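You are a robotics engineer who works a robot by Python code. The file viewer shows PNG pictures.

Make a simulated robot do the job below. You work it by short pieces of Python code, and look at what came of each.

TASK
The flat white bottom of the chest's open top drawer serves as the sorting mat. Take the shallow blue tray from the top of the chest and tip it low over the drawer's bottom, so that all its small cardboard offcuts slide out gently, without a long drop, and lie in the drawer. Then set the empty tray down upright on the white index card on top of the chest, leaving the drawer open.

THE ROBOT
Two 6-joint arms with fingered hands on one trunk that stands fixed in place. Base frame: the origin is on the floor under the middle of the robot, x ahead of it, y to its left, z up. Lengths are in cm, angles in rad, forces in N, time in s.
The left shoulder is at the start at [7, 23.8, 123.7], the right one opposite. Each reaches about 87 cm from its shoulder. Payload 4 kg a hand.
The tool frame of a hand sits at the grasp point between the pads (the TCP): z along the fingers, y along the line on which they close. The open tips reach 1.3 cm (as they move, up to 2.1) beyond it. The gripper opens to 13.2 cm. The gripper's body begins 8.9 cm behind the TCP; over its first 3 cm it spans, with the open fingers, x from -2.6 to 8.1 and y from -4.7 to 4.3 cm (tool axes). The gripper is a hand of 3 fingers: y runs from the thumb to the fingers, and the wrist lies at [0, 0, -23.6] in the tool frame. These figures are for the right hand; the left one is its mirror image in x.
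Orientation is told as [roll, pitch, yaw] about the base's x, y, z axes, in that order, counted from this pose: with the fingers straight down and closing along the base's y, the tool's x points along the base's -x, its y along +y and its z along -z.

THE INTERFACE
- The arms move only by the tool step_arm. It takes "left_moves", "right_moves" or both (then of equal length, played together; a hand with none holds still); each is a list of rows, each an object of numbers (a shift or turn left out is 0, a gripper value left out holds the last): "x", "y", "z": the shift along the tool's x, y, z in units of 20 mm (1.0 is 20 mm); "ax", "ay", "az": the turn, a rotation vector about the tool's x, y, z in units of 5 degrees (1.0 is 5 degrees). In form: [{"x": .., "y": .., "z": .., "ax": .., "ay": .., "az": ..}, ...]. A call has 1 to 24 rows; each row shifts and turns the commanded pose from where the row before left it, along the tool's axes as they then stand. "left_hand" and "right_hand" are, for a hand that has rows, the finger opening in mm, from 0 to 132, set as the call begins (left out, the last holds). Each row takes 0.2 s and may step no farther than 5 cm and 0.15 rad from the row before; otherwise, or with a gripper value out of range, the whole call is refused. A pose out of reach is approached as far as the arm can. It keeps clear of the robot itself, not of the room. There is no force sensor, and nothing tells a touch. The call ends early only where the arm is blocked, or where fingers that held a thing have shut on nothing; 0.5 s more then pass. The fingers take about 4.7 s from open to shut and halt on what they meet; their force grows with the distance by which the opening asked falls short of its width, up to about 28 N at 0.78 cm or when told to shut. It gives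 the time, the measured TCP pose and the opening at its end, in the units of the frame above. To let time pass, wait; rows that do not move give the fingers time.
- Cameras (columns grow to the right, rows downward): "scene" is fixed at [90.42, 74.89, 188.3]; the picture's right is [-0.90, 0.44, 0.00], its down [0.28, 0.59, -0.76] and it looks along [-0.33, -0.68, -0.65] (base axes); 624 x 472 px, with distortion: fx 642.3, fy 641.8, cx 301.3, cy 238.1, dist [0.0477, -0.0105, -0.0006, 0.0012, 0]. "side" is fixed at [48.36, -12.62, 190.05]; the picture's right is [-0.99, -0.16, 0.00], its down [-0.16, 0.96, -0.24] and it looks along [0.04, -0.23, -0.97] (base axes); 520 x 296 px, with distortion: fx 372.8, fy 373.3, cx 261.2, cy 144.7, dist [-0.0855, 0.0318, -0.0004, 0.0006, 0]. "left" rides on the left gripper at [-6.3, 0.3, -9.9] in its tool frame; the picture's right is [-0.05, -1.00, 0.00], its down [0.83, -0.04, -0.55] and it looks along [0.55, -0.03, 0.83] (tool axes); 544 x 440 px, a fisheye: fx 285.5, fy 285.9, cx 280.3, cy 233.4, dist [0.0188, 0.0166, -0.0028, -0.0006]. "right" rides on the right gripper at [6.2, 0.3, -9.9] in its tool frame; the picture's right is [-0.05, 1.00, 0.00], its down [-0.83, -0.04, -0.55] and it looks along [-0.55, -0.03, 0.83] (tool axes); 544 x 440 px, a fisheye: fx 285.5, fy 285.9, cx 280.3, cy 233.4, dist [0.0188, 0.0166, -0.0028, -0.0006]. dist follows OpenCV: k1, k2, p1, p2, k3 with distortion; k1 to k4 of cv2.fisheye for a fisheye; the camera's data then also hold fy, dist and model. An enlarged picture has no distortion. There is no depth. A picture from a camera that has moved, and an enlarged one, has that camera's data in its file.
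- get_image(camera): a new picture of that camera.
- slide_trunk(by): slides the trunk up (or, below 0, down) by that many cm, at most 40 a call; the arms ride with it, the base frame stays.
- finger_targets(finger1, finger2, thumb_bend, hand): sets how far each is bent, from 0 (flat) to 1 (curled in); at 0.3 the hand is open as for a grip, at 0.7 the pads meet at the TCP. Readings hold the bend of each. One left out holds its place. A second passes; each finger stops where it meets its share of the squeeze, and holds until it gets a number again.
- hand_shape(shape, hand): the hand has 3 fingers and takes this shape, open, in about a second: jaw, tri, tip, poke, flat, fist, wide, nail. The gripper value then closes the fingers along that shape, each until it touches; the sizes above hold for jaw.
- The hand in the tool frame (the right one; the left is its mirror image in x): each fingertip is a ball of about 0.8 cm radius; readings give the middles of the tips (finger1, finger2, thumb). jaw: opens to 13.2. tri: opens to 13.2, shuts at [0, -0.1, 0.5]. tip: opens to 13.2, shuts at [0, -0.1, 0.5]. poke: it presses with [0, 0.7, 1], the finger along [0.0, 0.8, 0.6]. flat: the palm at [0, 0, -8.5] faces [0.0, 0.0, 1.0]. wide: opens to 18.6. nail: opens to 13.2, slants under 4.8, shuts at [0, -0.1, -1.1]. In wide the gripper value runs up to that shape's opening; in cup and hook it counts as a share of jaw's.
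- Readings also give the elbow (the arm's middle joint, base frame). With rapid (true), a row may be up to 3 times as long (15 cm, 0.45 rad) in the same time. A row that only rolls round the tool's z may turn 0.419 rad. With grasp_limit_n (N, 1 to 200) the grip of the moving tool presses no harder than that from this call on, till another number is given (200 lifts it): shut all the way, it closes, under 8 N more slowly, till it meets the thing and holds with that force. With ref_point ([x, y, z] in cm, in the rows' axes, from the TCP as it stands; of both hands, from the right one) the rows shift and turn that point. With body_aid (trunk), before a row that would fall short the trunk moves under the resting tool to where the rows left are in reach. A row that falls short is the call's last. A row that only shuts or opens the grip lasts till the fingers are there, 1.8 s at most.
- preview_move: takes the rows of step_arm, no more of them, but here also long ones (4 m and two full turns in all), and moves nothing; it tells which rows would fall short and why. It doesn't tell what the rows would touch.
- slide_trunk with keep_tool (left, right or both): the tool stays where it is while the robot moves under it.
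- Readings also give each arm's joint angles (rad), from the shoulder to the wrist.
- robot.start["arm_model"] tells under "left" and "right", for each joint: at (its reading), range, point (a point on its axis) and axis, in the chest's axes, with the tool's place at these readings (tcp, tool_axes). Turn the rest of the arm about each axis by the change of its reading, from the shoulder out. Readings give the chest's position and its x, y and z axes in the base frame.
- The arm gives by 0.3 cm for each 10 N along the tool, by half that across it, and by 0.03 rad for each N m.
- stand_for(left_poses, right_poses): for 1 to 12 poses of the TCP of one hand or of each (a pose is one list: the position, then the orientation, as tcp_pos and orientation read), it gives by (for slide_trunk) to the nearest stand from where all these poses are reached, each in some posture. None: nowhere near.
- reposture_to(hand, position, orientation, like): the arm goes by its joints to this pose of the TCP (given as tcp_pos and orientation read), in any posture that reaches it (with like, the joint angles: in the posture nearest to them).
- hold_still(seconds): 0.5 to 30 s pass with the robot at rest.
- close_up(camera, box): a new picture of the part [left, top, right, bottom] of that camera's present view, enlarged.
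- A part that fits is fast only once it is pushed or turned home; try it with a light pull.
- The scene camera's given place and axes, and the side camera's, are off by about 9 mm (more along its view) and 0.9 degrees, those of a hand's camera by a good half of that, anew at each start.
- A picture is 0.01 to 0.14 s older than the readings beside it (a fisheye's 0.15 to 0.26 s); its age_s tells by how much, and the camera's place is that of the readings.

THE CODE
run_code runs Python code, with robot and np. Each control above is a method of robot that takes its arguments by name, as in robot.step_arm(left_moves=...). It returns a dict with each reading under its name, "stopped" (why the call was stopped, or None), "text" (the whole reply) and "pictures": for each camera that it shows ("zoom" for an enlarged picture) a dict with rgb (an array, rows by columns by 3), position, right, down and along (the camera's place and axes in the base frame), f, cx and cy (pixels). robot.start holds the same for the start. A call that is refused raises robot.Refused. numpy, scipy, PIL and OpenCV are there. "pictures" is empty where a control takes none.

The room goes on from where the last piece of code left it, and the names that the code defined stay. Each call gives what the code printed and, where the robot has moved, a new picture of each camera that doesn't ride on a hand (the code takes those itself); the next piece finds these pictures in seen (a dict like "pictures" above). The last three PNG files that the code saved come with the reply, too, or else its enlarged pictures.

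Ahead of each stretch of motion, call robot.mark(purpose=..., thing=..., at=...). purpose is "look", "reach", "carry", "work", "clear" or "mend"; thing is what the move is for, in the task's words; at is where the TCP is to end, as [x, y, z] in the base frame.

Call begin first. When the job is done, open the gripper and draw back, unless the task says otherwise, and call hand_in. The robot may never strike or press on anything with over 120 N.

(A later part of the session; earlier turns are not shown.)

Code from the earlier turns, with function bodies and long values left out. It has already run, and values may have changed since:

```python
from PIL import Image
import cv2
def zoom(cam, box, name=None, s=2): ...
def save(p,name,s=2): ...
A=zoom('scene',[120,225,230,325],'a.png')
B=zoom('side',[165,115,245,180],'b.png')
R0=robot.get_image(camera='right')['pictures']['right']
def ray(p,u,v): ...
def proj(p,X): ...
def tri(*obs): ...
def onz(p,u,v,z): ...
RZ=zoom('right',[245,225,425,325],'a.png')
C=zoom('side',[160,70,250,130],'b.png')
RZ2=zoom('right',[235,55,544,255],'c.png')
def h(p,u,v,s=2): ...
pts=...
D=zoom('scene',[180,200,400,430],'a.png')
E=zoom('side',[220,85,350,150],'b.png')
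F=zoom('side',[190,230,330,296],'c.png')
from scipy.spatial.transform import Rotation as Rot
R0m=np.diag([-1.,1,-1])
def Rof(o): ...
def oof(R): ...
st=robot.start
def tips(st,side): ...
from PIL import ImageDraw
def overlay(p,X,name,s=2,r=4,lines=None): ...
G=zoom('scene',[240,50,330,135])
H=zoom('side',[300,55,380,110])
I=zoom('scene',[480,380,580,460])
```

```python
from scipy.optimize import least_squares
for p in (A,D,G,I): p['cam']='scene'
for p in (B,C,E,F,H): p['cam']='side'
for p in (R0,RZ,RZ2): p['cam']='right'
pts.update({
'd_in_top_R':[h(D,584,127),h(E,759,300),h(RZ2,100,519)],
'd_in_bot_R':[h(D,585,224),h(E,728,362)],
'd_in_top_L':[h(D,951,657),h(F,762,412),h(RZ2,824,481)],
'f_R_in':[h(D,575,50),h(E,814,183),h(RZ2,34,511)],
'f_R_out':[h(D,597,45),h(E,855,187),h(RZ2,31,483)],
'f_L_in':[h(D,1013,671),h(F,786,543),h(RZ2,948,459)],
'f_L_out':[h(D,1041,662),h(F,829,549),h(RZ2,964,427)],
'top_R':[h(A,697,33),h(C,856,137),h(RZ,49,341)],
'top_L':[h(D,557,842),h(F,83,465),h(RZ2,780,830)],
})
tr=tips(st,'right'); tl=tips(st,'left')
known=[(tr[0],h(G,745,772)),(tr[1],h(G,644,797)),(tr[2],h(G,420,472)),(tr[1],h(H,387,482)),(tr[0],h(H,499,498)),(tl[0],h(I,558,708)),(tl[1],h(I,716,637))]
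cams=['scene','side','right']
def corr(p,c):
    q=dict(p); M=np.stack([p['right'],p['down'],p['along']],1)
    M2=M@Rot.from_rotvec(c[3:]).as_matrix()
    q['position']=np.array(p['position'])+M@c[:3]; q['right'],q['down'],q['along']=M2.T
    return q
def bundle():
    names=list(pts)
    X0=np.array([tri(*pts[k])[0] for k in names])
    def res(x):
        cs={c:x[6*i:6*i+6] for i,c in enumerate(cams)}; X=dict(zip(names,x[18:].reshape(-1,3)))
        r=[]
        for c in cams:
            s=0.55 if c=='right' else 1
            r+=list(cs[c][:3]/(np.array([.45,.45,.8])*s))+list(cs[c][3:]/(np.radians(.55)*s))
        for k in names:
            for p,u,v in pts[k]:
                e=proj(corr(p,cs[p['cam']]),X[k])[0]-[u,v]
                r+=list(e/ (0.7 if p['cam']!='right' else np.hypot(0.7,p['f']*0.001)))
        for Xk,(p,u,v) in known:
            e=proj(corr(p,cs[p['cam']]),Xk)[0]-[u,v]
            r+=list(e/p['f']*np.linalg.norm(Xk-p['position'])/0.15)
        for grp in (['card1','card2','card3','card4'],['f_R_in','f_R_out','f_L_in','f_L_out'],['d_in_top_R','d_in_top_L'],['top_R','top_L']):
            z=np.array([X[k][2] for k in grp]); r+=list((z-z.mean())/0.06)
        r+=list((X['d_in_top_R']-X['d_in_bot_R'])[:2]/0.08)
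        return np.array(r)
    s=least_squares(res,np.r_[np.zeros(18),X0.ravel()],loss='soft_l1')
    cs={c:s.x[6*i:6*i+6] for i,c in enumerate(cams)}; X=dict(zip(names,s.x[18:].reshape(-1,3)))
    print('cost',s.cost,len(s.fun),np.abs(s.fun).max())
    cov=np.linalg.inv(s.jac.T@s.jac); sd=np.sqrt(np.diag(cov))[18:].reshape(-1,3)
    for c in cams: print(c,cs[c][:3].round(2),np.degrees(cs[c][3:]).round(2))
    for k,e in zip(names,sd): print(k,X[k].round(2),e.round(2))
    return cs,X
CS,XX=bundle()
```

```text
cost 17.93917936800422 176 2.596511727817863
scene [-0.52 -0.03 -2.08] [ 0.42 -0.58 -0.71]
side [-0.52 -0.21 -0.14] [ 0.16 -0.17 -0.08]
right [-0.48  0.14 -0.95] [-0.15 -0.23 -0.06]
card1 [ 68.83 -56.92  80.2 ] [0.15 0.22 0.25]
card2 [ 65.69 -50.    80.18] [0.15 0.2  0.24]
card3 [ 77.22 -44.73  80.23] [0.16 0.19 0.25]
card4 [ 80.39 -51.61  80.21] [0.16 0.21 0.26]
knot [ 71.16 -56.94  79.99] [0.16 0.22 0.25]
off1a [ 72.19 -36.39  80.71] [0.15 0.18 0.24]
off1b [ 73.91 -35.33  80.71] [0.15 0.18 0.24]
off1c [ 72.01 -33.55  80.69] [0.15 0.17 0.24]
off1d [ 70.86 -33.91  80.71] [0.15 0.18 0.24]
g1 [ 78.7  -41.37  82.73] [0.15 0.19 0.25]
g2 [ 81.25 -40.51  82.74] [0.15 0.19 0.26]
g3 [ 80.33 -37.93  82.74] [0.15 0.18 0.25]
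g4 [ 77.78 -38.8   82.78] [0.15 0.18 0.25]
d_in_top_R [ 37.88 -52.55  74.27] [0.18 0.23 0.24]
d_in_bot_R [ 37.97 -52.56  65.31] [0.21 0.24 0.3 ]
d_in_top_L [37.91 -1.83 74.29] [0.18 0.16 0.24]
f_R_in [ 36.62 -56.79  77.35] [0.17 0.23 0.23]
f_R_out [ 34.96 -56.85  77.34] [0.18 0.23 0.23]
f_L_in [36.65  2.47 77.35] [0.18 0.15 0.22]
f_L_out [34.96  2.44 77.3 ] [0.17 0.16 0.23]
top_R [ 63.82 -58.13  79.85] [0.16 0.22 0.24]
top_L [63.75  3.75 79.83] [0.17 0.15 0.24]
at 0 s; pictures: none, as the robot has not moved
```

```python
def cc(p,cam=None): return corr(p,CS[cam or p['cam']])
Ac,Bc,RZc,Dc=cc(A),cc(B),cc(RZ),cc(D)
def rrect(cx,cy,yaw,a,b,r,z,n=8):
    P=[]
    for sx,sy,a0 in((1,1,0),(-1,1,90),(-1,-1,180),(1,-1,270)):
        for t in np.radians(np.linspace(a0,a0+90,n)):
            P.append([sx*(a-r)+r*np.cos(t),sy*(b-r)+r*np.sin(t)])
    P.append(P[0]); P=np.array(P); c,s=np.cos(yaw),np.sin(yaw)
    return np.c_[cx+c*P[:,0]-s*P[:,1],cy+s*P[:,0]+c*P[:,1],np.full(len(P),z)]
def sdf(P,cx,cy,yaw,a,b,r):
    c,s=np.cos(yaw),np.sin(yaw); dx,dy=P[0]-cx,P[1]-cy
    q=np.abs([c*dx+s*dy,-s*dx+c*dy])-[a-r,b-r]
    return np.linalg.norm(np.maximum(q,0))+min(max(q),0)-r
def onz_(p,u,v,z):
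    o,d=ray(p,u,v); return (o+d*(z-o[2])/d[2])
rim=[h(Ac,*x) for x in [(560,403),(650,382),(740,361),(790,353),(833,390),(875,500),(918,615),(870,695),(760,726),(660,752),(560,715),(520,595),(487,485),(484,440)]]+\
    [h(Bc,*x) for x in [(480,108),(550,125),(630,144),(440,102),(400,160),(365,280),(328,405),(318,445),(400,493),(480,513),(590,470),(625,350),(662,225)]]+\
    [h(RZc,*x) for x in [(600,413),(720,415),(860,418),(900,475),(875,555),(800,604),(690,602),(570,600),(521,555),(537,460)]]
s=least_squares(lambda x:[sdf(onz_(*o,x[6]),*x[:6]) for o in rim],[71,-36,0,4.5,6.5,1.2,83])
print(s.x.round(3),np.abs(s.fun).max())
TR=s.x
for p,n in((Ac,'a.png'),(Bc,'b.png'),(RZc,'c.png')):
    overlay(p,None,n,lines=[rrect(*TR),rrect(*TR[:6],80.05)])
S0=cc(st['pictures']['scene'],'scene'); S1=cc(st['pictures']['side'],'side')
print('red',tri(h(Dc,103,523),h(RZc,975,656)))
print('blue',tri(h(Ac,412,823),h(RZc,827,677),h(Bc,189,443)))
print('yellow',tri(h(Ac,387,665),h(RZc,688,665),h(Bc,250,286)))
print('cup top',tri((S0,69,302),h(RZc,672,1038),(S1,114,133)))
print('jug top',tri((S0,52,228),(cc(R0),295,381),(S1,122,69)))
print('scale', [onz(S1,u,v,82) for u,v in [(140,201),(213,211),(203,271),(128,258)]])
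```

```text
[ 7.0518e+01 -3.4559e+01 -7.2000e-02  4.4980e+00  6.5340e+00  1.3470e+00
  8.2979e+01] 0.10843469844174347
red (array([ 78.67, -23.16,  82.85]), [0.03, 0.03])
blue (array([ 79.54, -28.67,  82.78]), [0.03, 0.06, 0.06])
yellow (array([ 78.72, -34.17,  82.7 ]), [0.0, 0.05, 0.05])
cup top (array([ 95.74, -34.12,  88.05]), [0.02, 0.06, 0.06])
jug top (array([ 94.82, -51.27,  94.64]), [0.94, 1.17, 0.49])
scale [array([ 85.64, -16.59,  82.  ]), array([ 63.99, -17.36,  82.  ]), array([63.65, -0.55, 82.  ]), array([85.39, -0.28, 82.  ])]
at 0 s; pictures: a.png, b.png, c.png
```

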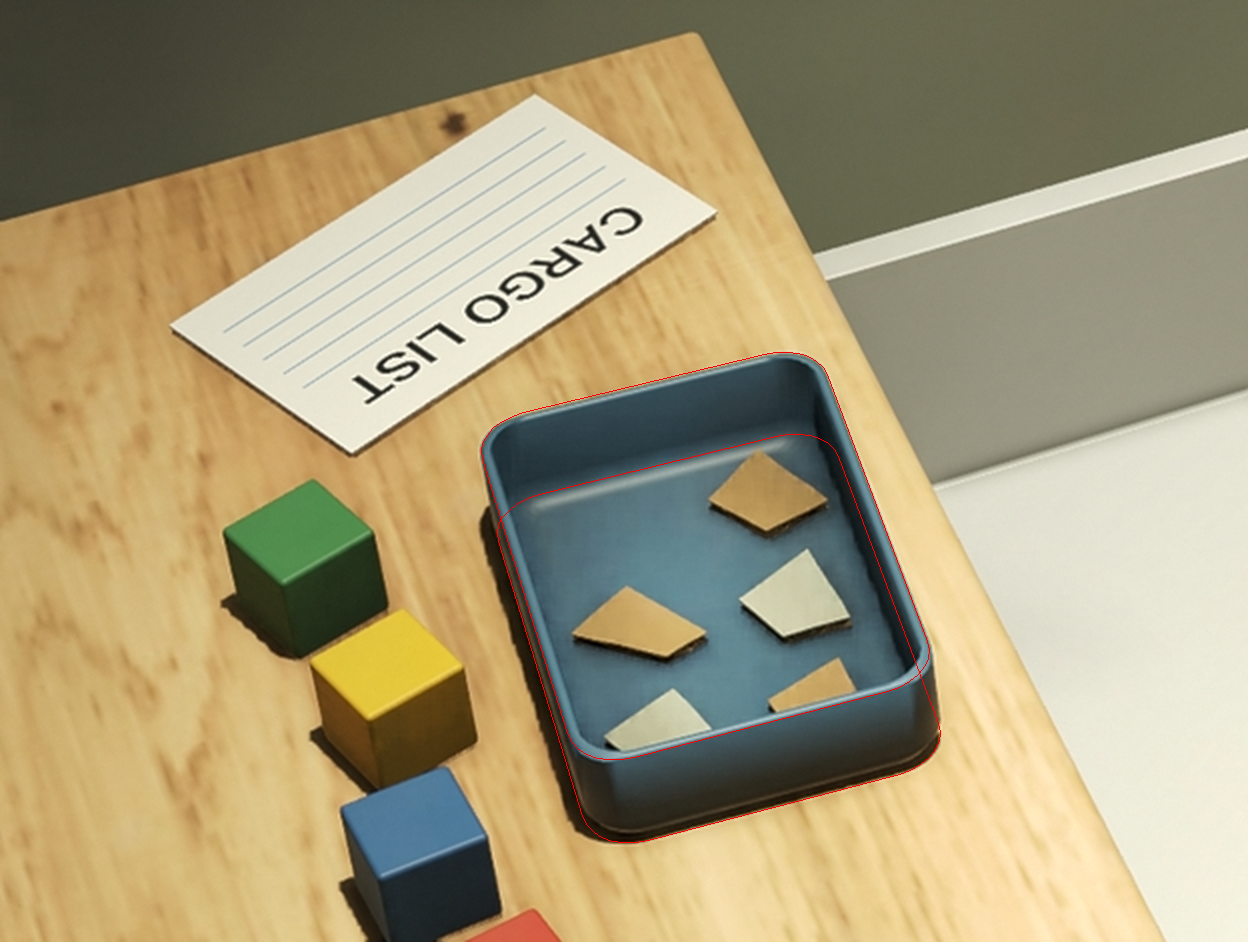

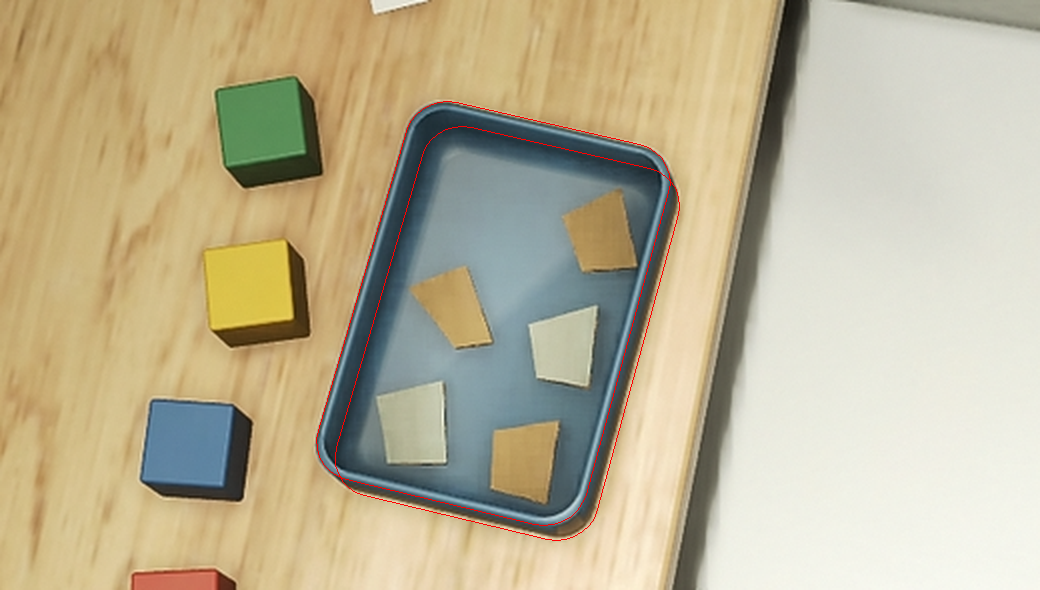

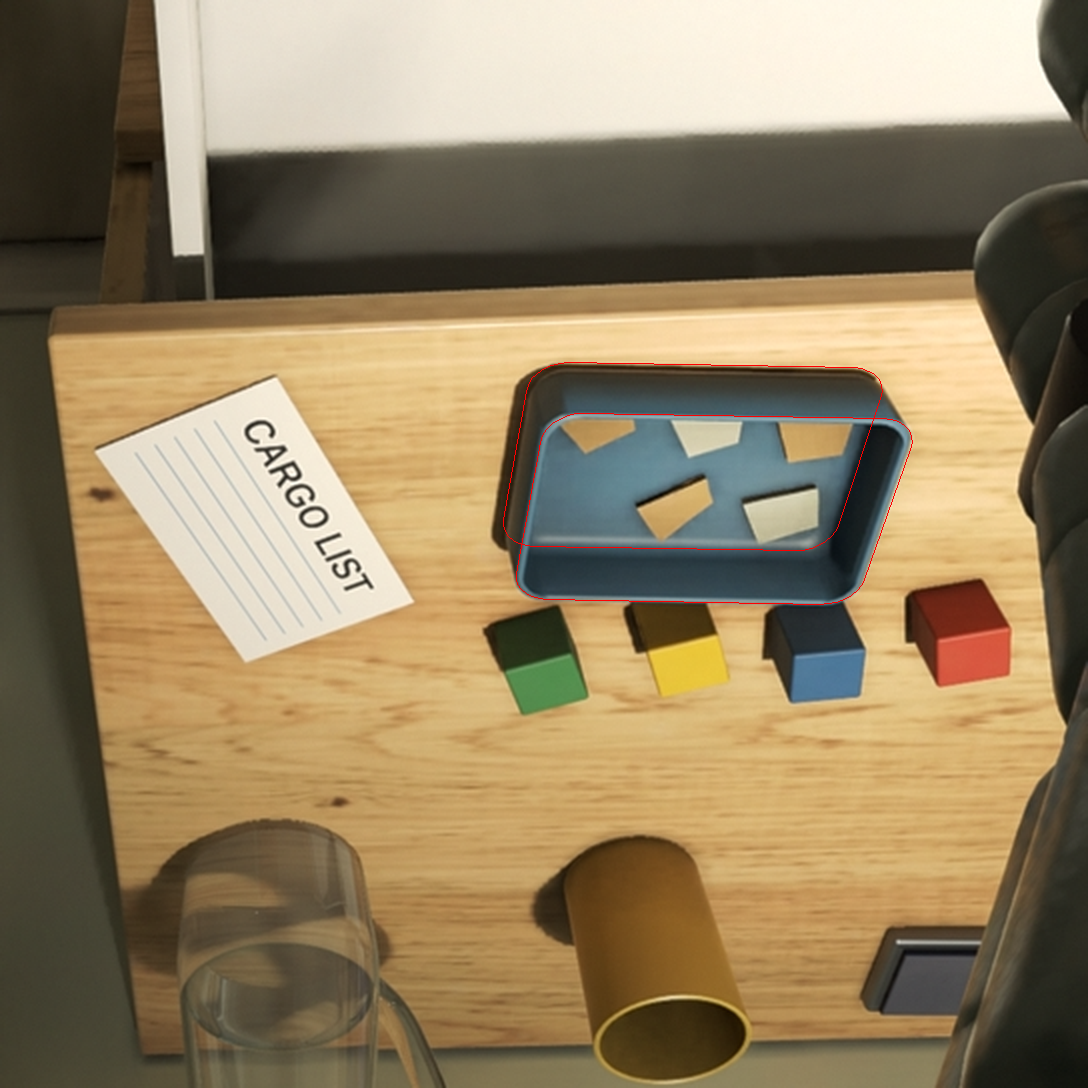

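```python
am=st['arm_model']['right']
q0=np.array(am['at']); PT=np.array(am['point']); AX=np.array(am['axis']); RG=np.array(am['range'])
T0=np.array(am['tcp']); RT0=np.array(am['tool_axes']).T
CH=np.array(st['chest position']); CR=np.array(st['chest axes']).T
idx=[0,1,3,4,5,6]
def fk(q,dz=0):
    R=np.eye(3); t=np.zeros(3); J=[]
    for i in range(7):
        J.append(R@PT[i]+t)
        if i==2: continue
        Ri=Rot.from_rotvec(AX[i]/np.linalg.norm(AX[i])*(q[i]-q0[i])).as_matrix()
        t=t+R@(PT[i]-Ri@PT[i]); R=R@Ri
    o=CH+[0,0,dz]
    return CR@(R@T0+t)+o, CR@R@RT0, np.array(J)@CR.T+o
def ik(p,R,qi,dz=0):
    def f(x):
        q=np.zeros(7); q[idx]=x
        a,b,_=fk(q,dz); return np.r_[a-p,20*Rot.from_matrix(b@R.T).as_rotvec()]
    s=least_squares(f,np.array(qi)[idx],method='lm')
    q=np.zeros(7); q[idx]=s.x
    return q,np.linalg.norm(s.fun)
print(fk(q0))
def Rh(yaw,e):
    # fingers point along heading yaw, dipped by e (deg); camera on top at e=0
    y,e=np.radians([yaw,e])
    z=np.array([np.cos(y)*np.cos(e),np.sin(y)*np.cos(e),-np.sin(e)])
    x=np.array([np.cos(y)*np.sin(e),np.sin(y)*np.sin(e),np.cos(e)])
    return np.stack([x,np.cross(z,x),z],1)
np.set_printoptions(suppress=True,precision=2,linewidth=160)
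for dz in (0,-10,-15,-20):
    print('dz',dz)
    q=np.array([0.2,1.2,0,1.2,-1.4,0.4,-1.3])
    for name,p,R in [('grasp',[68.5,-34.4,82.2],Rh(-4,30)),('lift',[66,-34,87],Rh(-10,30)),('over',[56,-32,86],Rh(-45,35)),('in',[52,-28,78],Rh(-70,60)),('v',[51,-24,75],Rh(-90,90)),('v2',[51,-22,75],Rh(-90,125)),('end',[51,-22,73],Rh(-90,165))]:
        q,e=ik(np.array(p),R,q,dz); print(name,q,round(e,2),fk(q,dz)[2][3],fk(q,dz)[2][5])
    for yaw in (-20,-45,-65):
        q,e=ik(np.array([72,-49.5,82.2]),Rh(yaw,30),[0.2,1.2,0,1.2,-1.4,0.4,-1.3],dz); print('place',yaw,q,round(e,2),fk(q,dz)[2][3],fk(q,dz)[2][5])
L0=robot.get_image(camera='left')['pictures']['left']; save(L0,'a.png')
print('wall', onz(S1,330,112,0), onz(S0,480,252,0))
```

```text
(array([ 37.91521, -50.65565, 114.97045]), array([[-1.00000476e+00, -2.01360000e-04,  1.10000000e-03],
       [-1.98600000e-04,  1.00000040e+00, -3.00000000e-04],
       [-1.10010000e-03, -2.99660000e-04, -1.00000516e+00]]), array([[  6.920102, -16.81003 , 123.800092],
       [  6.920119, -23.790035, 123.806602],
       [  6.631326, -33.37039 , 124.512305],
       [  8.736052, -55.74178 , 127.27755 ],
       [ 18.492818, -56.07377 , 131.24081 ],
       [ 37.895398, -50.65747 , 138.610557],
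       [ 37.896048, -50.65472 , 133.11054 ]]))
dz 0
grasp [ 0.21  0.24  0.    1.45 -2.97  0.62 -1.5 ] 0.0 [ 16.43 -31.35  94.  ] [ 48.08 -32.97  94.02]
lift [ 0.15  0.21  0.    1.69 -3.16  0.81 -1.3 ] 0.0 [ 14.63 -30.6   93.3 ] [ 45.84 -30.45  98.82]
over [ 0.05 -0.21  0.    1.84 -4.    1.15 -0.81] 0.0 [ 11.41 -17.16  92.63] [ 42.31 -18.31  99.56]
in [ 0.22 -0.2   0.    1.59 -3.83  1.61 -0.42] 0.0 [ 16.62 -17.35  93.79] [ 47.96 -16.9   98.48]
v [ 0.31  0.01  0.    1.49 -3.14  1.8  -0.  ] 0.0 [ 19.62 -23.97  94.23] [ 51.01 -24.    98.64]
v2 [ 0.32  0.27  0.    1.3  -2.27  1.66 -0.03] 0.0 [ 19.48 -32.47  95.47] [ 51.01 -35.56  94.36]
end [ 0.68  0.33  0.    0.19 -1.72  1.66 -0.74] 1.51 [ 28.35 -34.09 102.1 ] [ 49.44 -44.23  80.73]
place -20 [ 0.43  0.38  0.    1.07 -3.09  0.51 -1.22] 0.0 [ 22.05 -35.82  98.06] [ 52.76 -42.5   94.02]
place -45 [ 0.58  0.21  0.    0.91 -3.83  0.77 -0.5 ] 0.0 [ 26.6  -30.48  99.22] [ 57.53 -35.02  94.03]
place -65 [ 0.99  0.11  0.    0.19 -4.27  0.9   0.1 ] 0.25 [ 35.19 -27.44 108.86] [ 63.03 -31.02  94.14]
dz -10
grasp [ 0.26  0.3   0.    1.69 -2.95  0.91 -1.44] 0.0 [ 17.7  -33.25  84.99] [ 48.08 -32.97  94.02]
lift [ 0.25  0.27  0.    1.88 -3.1   1.11 -1.31] 0.0 [ 17.56 -32.27  84.63] [ 45.84 -30.45  98.82]
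over [ 0.17 -0.27  0.    2.03 -3.99  1.36 -1.05] 0.0 [ 14.97 -15.28  83.82] [ 42.31 -18.31  99.56]
in [ 0.31 -0.25  0.    1.79 -3.91  1.84 -0.61] 0.0 [ 19.23 -15.9   85.13] [ 47.96 -16.9   98.48]
v [ 0.4   0.01  0.    1.69 -3.13  2.09  0.  ] 0.0 [ 22.18 -24.01  85.46] [ 51.01 -24.    98.64]
v2 [ 0.36  0.34  0.    1.55 -2.17  1.85  0.19] 0.0 [ 20.32 -34.37  86.52] [ 51.01 -35.56  94.36]
end [ 0.43  0.4   0.    0.9  -1.51  1.75 -0.26] 0.0 [ 21.87 -36.26  88.17] [ 51.01 -44.84  79.11]
place -20 [ 0.44  0.46  0.    1.35 -3.01  0.8  -1.23] 0.0 [ 21.76 -38.15  89.11] [ 52.76 -42.5   94.02]
place -45 [ 0.58  0.25  0.    1.22 -3.64  1.02 -0.75] 0.0 [ 26.35 -31.69  89.39] [ 57.53 -35.02  94.03]
place -65 [ 0.8   0.13  0.    0.87 -4.    1.18 -0.37] 0.0 [ 31.8  -27.98  93.82] [ 63.35 -30.95  94.03]
dz -15
grasp [ 0.32  0.33  0.    1.78 -2.93  1.05 -1.42] 0.0 [ 19.24 -34.14  80.93] [ 48.08 -32.97  94.02]
lift [ 0.34  0.29  0.    1.95 -3.07  1.25 -1.32] 0.0 [ 19.89 -32.96  80.81] [ 45.84 -30.45  98.82]
over [ 0.26 -0.29  0.    2.09 -4.01  1.47 -1.15] 0.0 [ 17.72 -14.49  79.94] [ 42.31 -18.31  99.56]
in [ 0.39 -0.27  0.    1.86 -3.96  1.94 -0.7 ] 0.0 [ 21.36 -15.3   81.32] [ 47.96 -16.9   98.48]
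v [ 0.48  0.01  0.    1.75 -3.13  2.23  0.  ] 0.0 [ 24.24 -24.03  81.67] [ 51.01 -24.    98.64]
v2 [ 0.41  0.36  0.    1.64 -2.1   1.94  0.3 ] 0.0 [ 21.61 -35.22  82.54] [ 51.01 -35.56  94.36]
end [ 0.38  0.45  0.    1.11 -1.43  1.75 -0.09] 0.0 [ 20.39 -37.64  83.06] [ 51.01 -44.84  79.11]
place -20 [ 0.48  0.5   0.    1.44 -2.98  0.93 -1.24] 0.0 [ 22.5  -39.17  85.21] [ 52.76 -42.5   94.02]
place -45 [ 0.62  0.27  0.    1.32 -3.59  1.13 -0.83] 0.0 [ 27.2  -32.21  85.27] [ 57.53 -35.02  94.03]
place -65 [ 0.82  0.14  0.    0.99 -3.95  1.27 -0.49] 0.0 [ 32.13 -28.22  89.29] [ 63.35 -30.95  94.03]
dz -20
grasp [ 0.4   0.35  0.    1.84 -2.9   1.18 -1.41] 0.0 [ 21.28 -34.88  77.21] [ 48.08 -32.97  94.02]
lift [ 0.44  0.31  0.    1.98 -3.04  1.39 -1.33] 0.0 [ 22.65 -33.43  77.43] [ 45.84 -30.45  98.82]
over [ 0.38 -0.31  0.    2.13 -4.04  1.58 -1.25] 0.0 [ 20.95 -13.97  76.55] [ 42.31 -18.31  99.56]
in [ 0.48 -0.28  0.    1.9  -4.02  2.05 -0.79] 0.0 [ 23.9  -14.89  77.95] [ 47.96 -16.9   98.48]
v [ 0.57  0.01  0.    1.79 -3.13  2.36  0.  ] 0.0 [ 26.65 -24.04  78.37] [ 51.01 -24.    98.64]
v2 [ 0.48  0.39  0.    1.69 -2.04  2.02  0.41] 0.0 [ 23.34 -35.9   78.91] [ 51.01 -35.56  94.36]
end [ 0.37  0.5   0.    1.27 -1.36  1.73  0.06] 0.0 [ 19.85 -39.04  78.58] [ 51.01 -44.84  79.11]
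place -20 [ 0.54  0.53  0.    1.51 -2.94  1.05 -1.25] 0.0 [ 23.71 -39.98  81.62] [ 52.76 -42.5   94.02]
place -45 [ 0.67  0.28  0.    1.39 -3.55  1.23 -0.9 ] 0.0 [ 28.47 -32.62  81.59] [ 57.53 -35.02  94.03]
place -65 [ 0.86  0.14  0.    1.07 -3.93  1.35 -0.59] 0.0 [ 32.95 -28.4   85.44] [ 63.35 -30.95  94.03]
wall [ 23.32 -82.71   0.  ] [-71.28 -84.56   0.  ]
at 0 s; pictures: a.png
```

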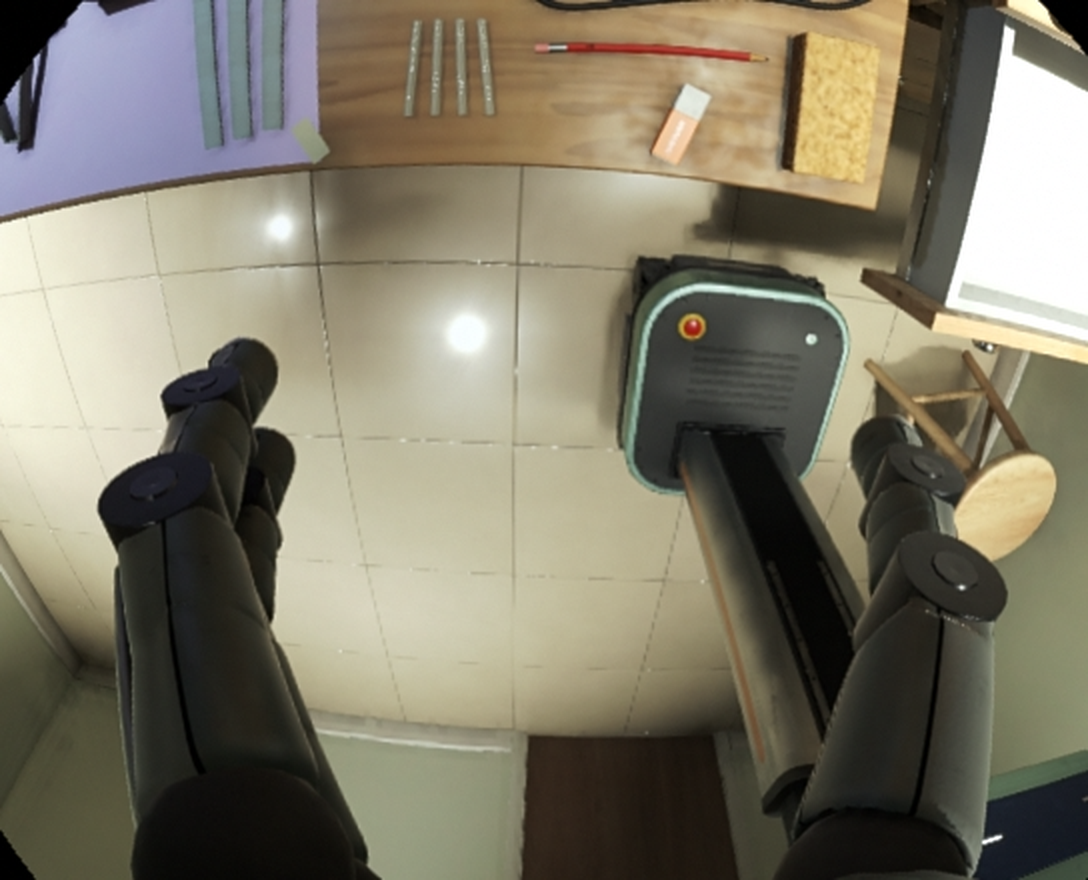

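```python
W1=cc(zoom('scene',[225,0,425,135]),'scene'); W2=cc(zoom('side',[300,0,520,120]),'side'); W3=cc(zoom('scene',[440,230,624,460]),'scene')
def toolpts(s,side,P): return np.array(s[side+'_tcp_pos'])+np.array(P)@Rof(s[side+'_orientation']).T
circ=lambda z,r:[[r*np.cos(t),r*np.sin(t),z] for t in np.linspace(0,2*np.pi,30)]
for p,n,sd in((W1,'a.png','right'),(W2,'b.png','right'),(W3,'c.png','left')):
    sg=1 if sd=='right' else -1
    overlay(p,toolpts(st,sd,[[0,0,0],[0,0,-23.6],[6.2*sg,.3,-9.9],[8.1*sg,.3,-10.5]]),n,lines=[toolpts(st,sd,circ(-23.6,5)),toolpts(st,sd,circ(-17,4))])
qg,e=ik(np.array([59,-34,91]),Rh(-4,30),[0.2,.3,0,1.7,.2,-.9,1.7],-6); print(qg,e)
a=fk(q0,-6)[0]; b=fk(qg,-6)[0]
for t in np.linspace(0,1,11):
    p,R,J=fk(q0+(qg-q0)*t,-6); d=(b-a)/np.linalg.norm(b-a); r=p-a
    print(round(t,1),p,round(np.linalg.norm(r-d*np.clip(r@d,0,np.linalg.norm(b-a))),1),J[3],J[5])
```

```text
[ 0.02  0.51  0.    2.13  0.23 -1.08  1.94] 1.7480573087827005e-14
0.0 [ 37.92 -50.66 108.97] 0.0 [  8.74 -55.74 121.28] [ 37.9  -50.66 132.61]
0.1 [ 43.63 -41.81 106.74] 5.0 [ 10.1  -55.82 117.78] [ 39.29 -49.79 128.57]
0.2 [ 47.89 -33.47 108.13] 12.0 [ 11.21 -55.49 114.21] [ 40.33 -48.6  124.65]
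0.3 [ 51.21 -27.67 112.13] 19.1 [ 12.04 -54.75 110.62] [ 41.03 -47.12 120.91]
0.4 [ 54.2  -25.53 116.9 ] 24.3 [ 12.59 -53.61 107.08] [ 41.42 -45.4  117.4 ]
0.5 [ 57.24 -26.94 120.26] 26.8 [ 12.86 -52.08 103.63] [ 41.5  -43.49 114.16]
0.6 [ 60.22 -30.67 120.48] 26.2 [ 12.86 -50.18 100.36] [ 41.32 -41.43 111.22]
0.7 [ 62.64 -34.84 116.76] 22.9 [ 12.59 -47.95  97.3 ] [ 40.9  -39.26 108.6 ]
0.8 [ 63.69 -37.51 109.54] 17.2 [ 12.08 -45.4   94.51] [ 40.27 -37.03 106.33]
0.9 [ 62.62 -37.34 100.27] 9.5 [ 11.36 -42.57  92.04] [ 39.49 -34.78 104.4 ]
1.0 [ 59. -34.  91.] 0.0 [ 10.46 -39.5   89.93] [ 38.57 -32.56 102.81]
at 0 s; pictures: a.png, b.png, c.png
```

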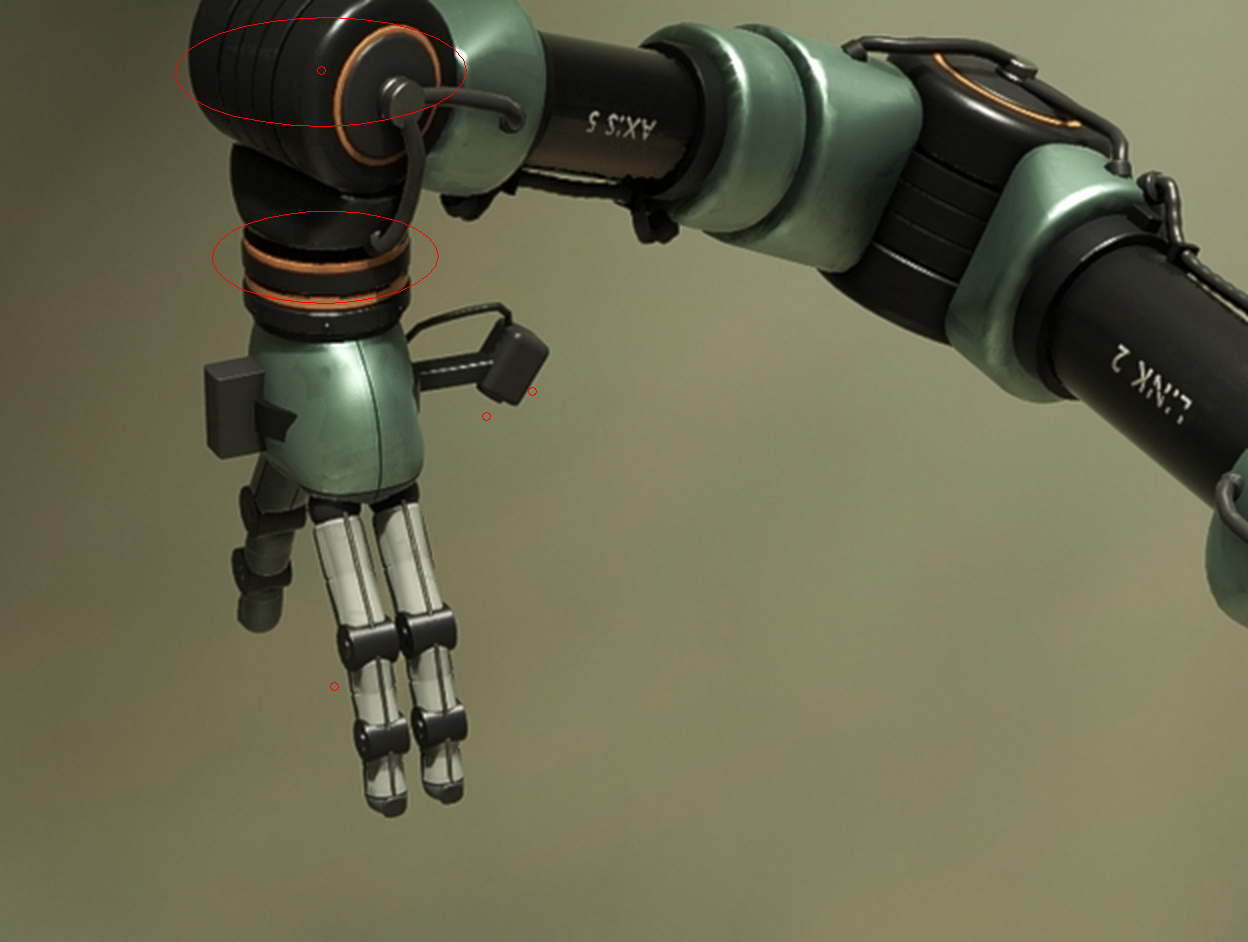

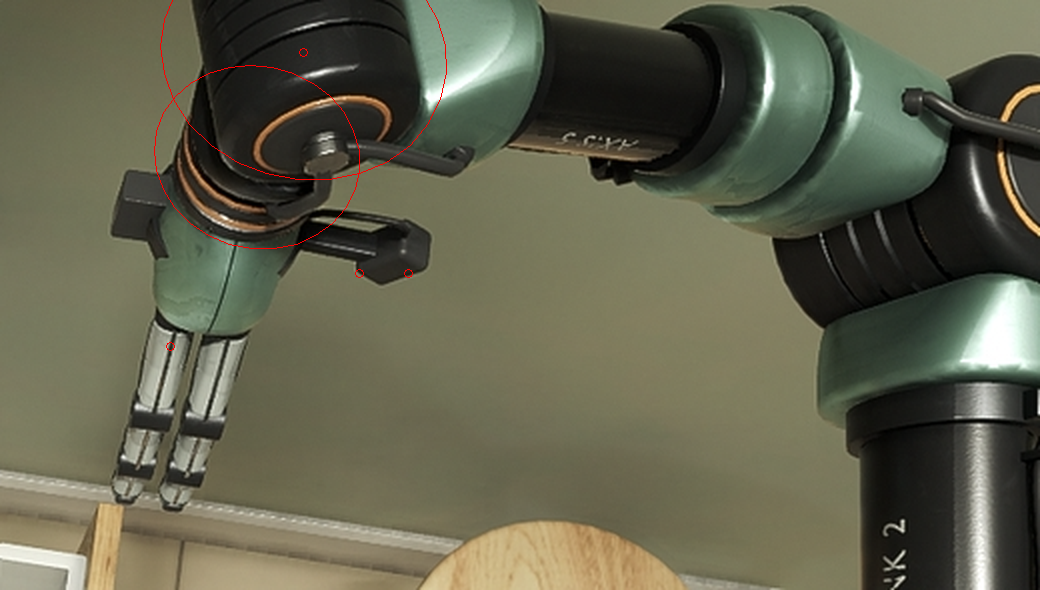

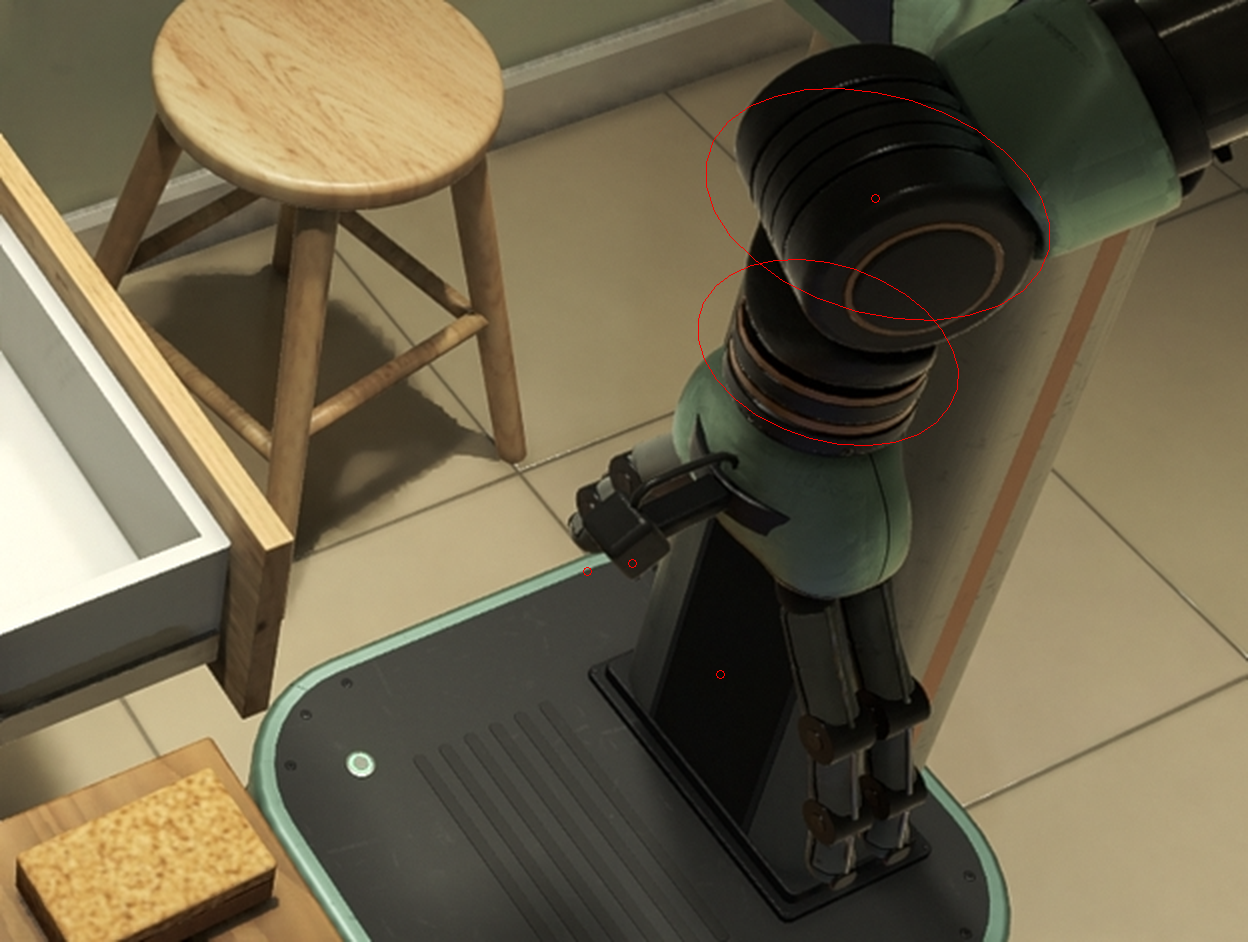

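```python
from scipy.interpolate import PchipInterpolator as PC
ZT=80.1; ZB=65.3
boxes={'top':([63.8,-58.2,77.5],[104,3.8,ZT]),'front':([34.9,-56.9,60],[36.7,2.5,77.4]),'frontin':([36.7,-53.8,64],[37.9,-.6,74.3]),
 'sideR':([36.7,-53.8,64],[80,-52.5,74.3]),'sideL':([36.7,-1.8,64],[80,-.6,74.3]),'bottom':([36.7,-53.8,64],[80,-.6,ZB]),
 'scale':([63.6,-17.4,80],[85.7,-.3,82.3]),'green':([77.8,-41.4,80],[81.3,-37.9,82.8]),'yellow':([77.1,-35.8,80],[80.3,-32.6,82.8]),'blue':([78,-30.2,80],[81,-27.2,82.8]),'red':([77.1,-24.7,80],[80.2,-21.6,82.8]),
 'jug':([87,-57,80],[100,-41,98])}
E1=30.
def body(p,R,J,gap=13.):
    S=[]
    for sy,xs in((1,(1.2,-1.2)),(-1,(0,))):
        for x in xs:
            for y,z,r in((gap/2+.8,.5,.8),(gap/2+1,-1.6,1.1),(gap/2+.3,-4.6,1.2),(5,-7,1.1)):
                S.append(('finger',p+R@[x,sy*y,z],r))
    for y in(-2,2): S.append(('palm',p+R@[0,y,-11],2.8))
    S.append(('box',p+R@[-3,0,-11.5],2.))
    S+= [('cam',p+R@[6.7,.3,-11.2],1.6),('neck',p+R@[0,0,-17],3.3),('wrist',J[5],5.)]
    for t in np.linspace(0,1,8): S.append(('fore',J[4]*t+J[5]*(1-t),4.5))
    S.append(('elbow',J[3],6.5))
    return S
G_t=np.array([-1.8,0,2.0]); R_t=Rh(0,E1)   # tool in tray frame
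traypts=np.r_[rrect(0,0,0,4.5,6.5,1.35,0,3),rrect(0,0,0,4.5,6.5,1.35,3,3)]
def tray_w(p,R,P=None): 
    P=traypts if P is None else np.array(P,float)
    return p+((P-G_t)@R_t)@R.T
def dbox(c,b): return np.linalg.norm(np.maximum(np.maximum(np.array(b[0])-c,c-np.array(b[1])),0))
def clear(p,R,J,gap=13,tray=True,n=3):
    S=body(p,R,J,gap)+([('tray',c,0) for c in tray_w(p,R)] if tray else [])
    D={}
    for nme,c,r in S:
        for k,b in boxes.items():
            d=dbox(c,b)-r; D[nme+'-'+k]=min(D.get(nme+'-'+k,99),d)
    return [(k,round(float(v),1)) for k,v in sorted(D.items(),key=lambda a:a[1])[:n]]
LIP=np.array([4.5,0,3.0])
def pose_lip(x,y,hgt,yaw,th):
    R=Rh(yaw,E1+th); p=np.zeros(3); l=tray_w(p,R,[LIP])[0]; zmin=tray_w(p,R)[:,2].min()
    return np.array([x-l[0],y-l[1],ZB+hgt-zmin]),R
for dz in(-4,-7):
    print('dz',dz)
    q=qg.copy()
    poses=[(np.array([68.7,-34.4,82.1]),Rh(-4,30)),(np.array([66,-34,86]),Rh(-8,30)),(np.array([55,-29,86]),Rh(-35,30))]+[pose_lip(*k) for k in
      [(54.5,-31,12,-50,5),(53.5,-30,6,-58,25),(52.5,-29,3,-62,45),(52,-28,2,-65,60),(52,-26,2,-70,75),(51.5,-24,1.8,-75,90),(51,-22,1.8,-80,105),(51,-20,1.8,-85,120),(51,-18,1.8,-88,135),(51,-17,3,-88,145)]]
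    poses+=[(np.array([72,-49.5,82.2]),Rh(y,30)) for y in(-30,-50,-65)]
    for p,R in poses:
        q,e=ik(p,R,q,dz); J=fk(q,dz)[2]; print(p,q,round(e,2),J[3].round(0),J[5].round(0),clear(p,R,J))
```

```text
dz -4
[ 68.7 -34.4  82.1] [ 0.23  0.26  0.    1.55  0.18 -0.73  1.66] 0.0 [ 17. -32.  90.] [ 48. -33.  94.] [('finger-top', -0.1), ('tray-top', 0.0), ('tray-blue', 2.7)]
[ 66 -34  86] [ 0.17  0.26  0.    1.76  0.06 -0.89  1.8 ] 0.0 [ 15. -32.  90.] [ 46. -31.  98.] [('finger-top', 3.8), ('tray-top', 3.9), ('tray-yellow', 5.2)]
[ 55 -29  86] [-0.07 -0.32  0.    2.02 -0.82 -0.99  2.09] 0.0 [  8. -14.  89.] [ 38. -17.  98.] [('tray-top', 3.9), ('finger-top', 6.3), ('finger-scale', 7.1)]
[ 50.41 -26.13  79.84] [-0.12 -0.51  0.    1.87 -1.21 -1.02  2.46] 0.0 [ 6. -8. 92.] [ 38. -11.  93.] [('tray-top', 4.9), ('finger-front', 5.8), ('finger-frontin', 6.6)]
[ 50.25 -24.8   75.78] [ 0.06 -0.37  0.    1.77 -0.87 -1.44  2.48] 0.0 [ 12. -12.  90.] [ 43. -13.  95.] [('finger-frontin', 4.3), ('finger-front', 4.8), ('tray-frontin', 5.7)]
[ 50.08 -24.44  74.17] [ 0.21 -0.15  0.    1.7  -0.39 -1.77  2.57] 0.0 [ 16. -19.  89.] [ 47. -19.  97.] [('tray-bottom', 3.0), ('finger-frontin', 3.8), ('finger-front', 4.9)]
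[ 50.3  -24.36  73.76] [ 0.31  0.02  0.    1.59  0.02 -1.9   2.71] 0.0 [ 19. -24.  90.] [ 50. -24.  97.] [('tray-bottom', 2.0), ('finger-frontin', 4.1), ('finger-front', 5.2)]
[ 51.11 -23.56  73.9 ] [ 0.4   0.14  0.    1.43  0.39 -1.91  2.85] 0.0 [ 22. -28.  92.] [ 53. -29.  97.] [('tray-bottom', 2.0), ('finger-top', 4.7), ('finger-frontin', 5.0)]
[ 51.24 -23.03  73.4 ] [ 0.44  0.24  0.    1.25  0.73 -1.85  2.91] 0.0 [ 23. -31.  93.] [ 54. -34.  94.] [('tray-bottom', 1.8), ('finger-top', 4.2), ('finger-frontin', 5.0)]
[ 51.12 -22.65  73.44] [ 0.46  0.31  0.    1.07  1.04 -1.78  2.89] 0.0 [ 23. -34.  94.] [ 54. -39.  90.] [('tray-bottom', 1.8), ('finger-top', 4.3), ('finger-frontin', 4.9)]
[ 51.2  -22.28  73.06] [ 0.5   0.34  0.    0.81  1.29 -1.73  2.78] 0.0 [ 24. -35.  95.] [ 53. -43.  85.] [('tray-bottom', 1.8), ('finger-top', 4.7), ('finger-frontin', 4.8)]
[ 51.13 -21.75  72.26] [ 0.73  0.33  0.    0.19  1.4  -1.74  2.43] 0.47 [ 29. -34.  99.] [ 51. -44.  79.] [('cam-bottom', 1.8), ('tray-bottom', 1.8), ('wrist-sideR', 4.3)]
[ 51.16 -21.58  72.73] [ 0.69  0.33  0.    0.19  1.53 -1.79  2.42] 2.16 [ 28. -34.  98.] [ 50. -45.  77.] [('cam-bottom', 0.1), ('tray-bottom', 3.0), ('wrist-sideR', 3.5)]
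[ 72.  -49.5  82.2] [ 1.49  0.3   0.   -0.81  0.49  0.39  1.25] 0.0 [ 38. -33. 120.] [ 54. -39.  94.] [('finger-top', 0.0), ('tray-top', 0.1), ('finger-green', 1.9)]
[ 72.  -49.5  82.2] [ 1.42  0.18  0.   -0.61  1.41  0.58  0.61] 0.0 [ 39. -30. 118.] [ 59. -34.  94.] [('finger-top', 0.0), ('tray-top', 0.1), ('finger-green', 1.3)]
[ 72.  -49.5  82.2] [ 1.26  0.12  0.   -0.24  1.86  0.85  0.29] 0.0 [ 38. -27. 113.] [ 63. -31.  94.] [('finger-top', 0.0), ('tray-top', 0.1), ('finger-green', 1.5)]
dz -7
[ 68.7 -34.4  82.1] [ 0.24  0.28  0.    1.62  0.18 -0.82  1.68] 0.0 [ 17. -33.  88.] [ 48. -33.  94.] [('finger-top', -0.1), ('tray-top', 0.0), ('tray-blue', 2.7)]
[ 66 -34  86] [ 0.2   0.27  0.    1.82  0.07 -0.98  1.8 ] 0.0 [ 16. -32.  87.] [ 46. -31.  98.] [('finger-top', 3.8), ('tray-top', 3.9), ('tray-yellow', 5.2)]
[ 55 -29  86] [-0.03 -0.35  0.    2.09 -0.81 -1.05  2.01] 0.0 [  9. -13.  87.] [ 38. -17.  98.] [('tray-top', 3.9), ('finger-top', 6.3), ('finger-scale', 7.1)]
[ 50.41 -26.13  79.84] [-0.11 -0.56  0.    1.94 -1.21 -1.03  2.36] 0.0 [ 7. -7. 90.] [ 38. -11.  93.] [('tray-top', 4.9), ('finger-front', 5.8), ('finger-frontin', 6.6)]
[ 50.25 -24.8   75.78] [ 0.08 -0.4   0.    1.83 -0.89 -1.5   2.41] 0.0 [ 12. -11.  88.] [ 43. -13.  95.] [('finger-frontin', 4.3), ('finger-front', 4.8), ('tray-frontin', 5.7)]
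[ 50.08 -24.44  74.17] [ 0.24 -0.16  0.    1.76 -0.41 -1.85  2.54] 0.0 [ 17. -19.  87.] [ 47. -19.  97.] [('tray-bottom', 3.0), ('finger-frontin', 3.8), ('finger-front', 4.9)]
[ 50.3  -24.36  73.76] [ 0.33  0.02  0.    1.65  0.02 -1.98  2.71] 0.0 [ 20. -24.  87.] [ 50. -24.  97.] [('tray-bottom', 2.0), ('finger-frontin', 4.1), ('finger-front', 5.2)]
[ 51.11 -23.56  73.9 ] [ 0.42  0.15  0.    1.49  0.41 -1.99  2.88] 0.0 [ 22. -29.  89.] [ 53. -29.  97.] [('tray-bottom', 2.0), ('finger-top', 4.7), ('finger-frontin', 5.0)]
[ 51.24 -23.03  73.4 ] [ 0.44  0.25  0.    1.33  0.76 -1.91  2.97] 0.0 [ 23. -32.  90.] [ 54. -34.  94.] [('tray-bottom', 1.8), ('finger-top', 4.2), ('finger-frontin', 5.0)]
[ 51.12 -22.65  73.44] [ 0.45  0.33  0.    1.18  1.07 -1.83  2.98] 0.0 [ 23. -34.  91.] [ 54. -39.  90.] [('tray-bottom', 1.8), ('finger-top', 4.3), ('finger-frontin', 4.9)]
[ 51.2  -22.28  73.06] [ 0.46  0.37  0.    0.96  1.34 -1.77  2.89] 0.0 [ 23. -35.  91.] [ 53. -43.  85.] [('tray-bottom', 1.8), ('finger-top', 4.7), ('finger-frontin', 4.8)]
[ 51.13 -21.75  72.26] [ 0.56  0.35  0.    0.57  1.51 -1.78  2.66] 0.0 [ 26. -35.  93.] [ 52. -45.  78.] [('cam-bottom', 1.8), ('tray-bottom', 1.8), ('fore-front', 2.5)]
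[ 51.16 -21.58  72.73] [ 0.72  0.34  0.    0.19  1.54 -1.84  2.46] 0.87 [ 29. -34.  96.] [ 51. -45.  76.] [('cam-bottom', 0.1), ('wrist-sideR', 2.7), ('fore-front', 2.9)]
[ 72.  -49.5  82.2] [ 0.46  0.36  0.    1.27 -0.18 -0.81  2.16] 0.0 [ 23. -35.  91.] [ 54. -39.  94.] [('finger-top', 0.0), ('tray-top', 0.1), ('finger-green', 1.9)]
[ 72.  -49.5  82.2] [ 0.61  0.2   0.    1.08 -0.64 -0.99  2.55] 0.0 [ 27. -30.  93.] [ 59. -34.  94.] [('finger-top', 0.0), ('tray-top', 0.1), ('finger-green', 1.3)]
[ 72.  -49.5  82.2] [ 0.81  0.13  0.    0.76 -0.89 -1.12  2.86] 0.0 [ 32. -28.  97.] [ 63. -31.  94.] [('finger-top', 0.0), ('tray-top', 0.1), ('finger-green', 1.5)]
at 0 s; pictures: none, as the robot has not moved
```

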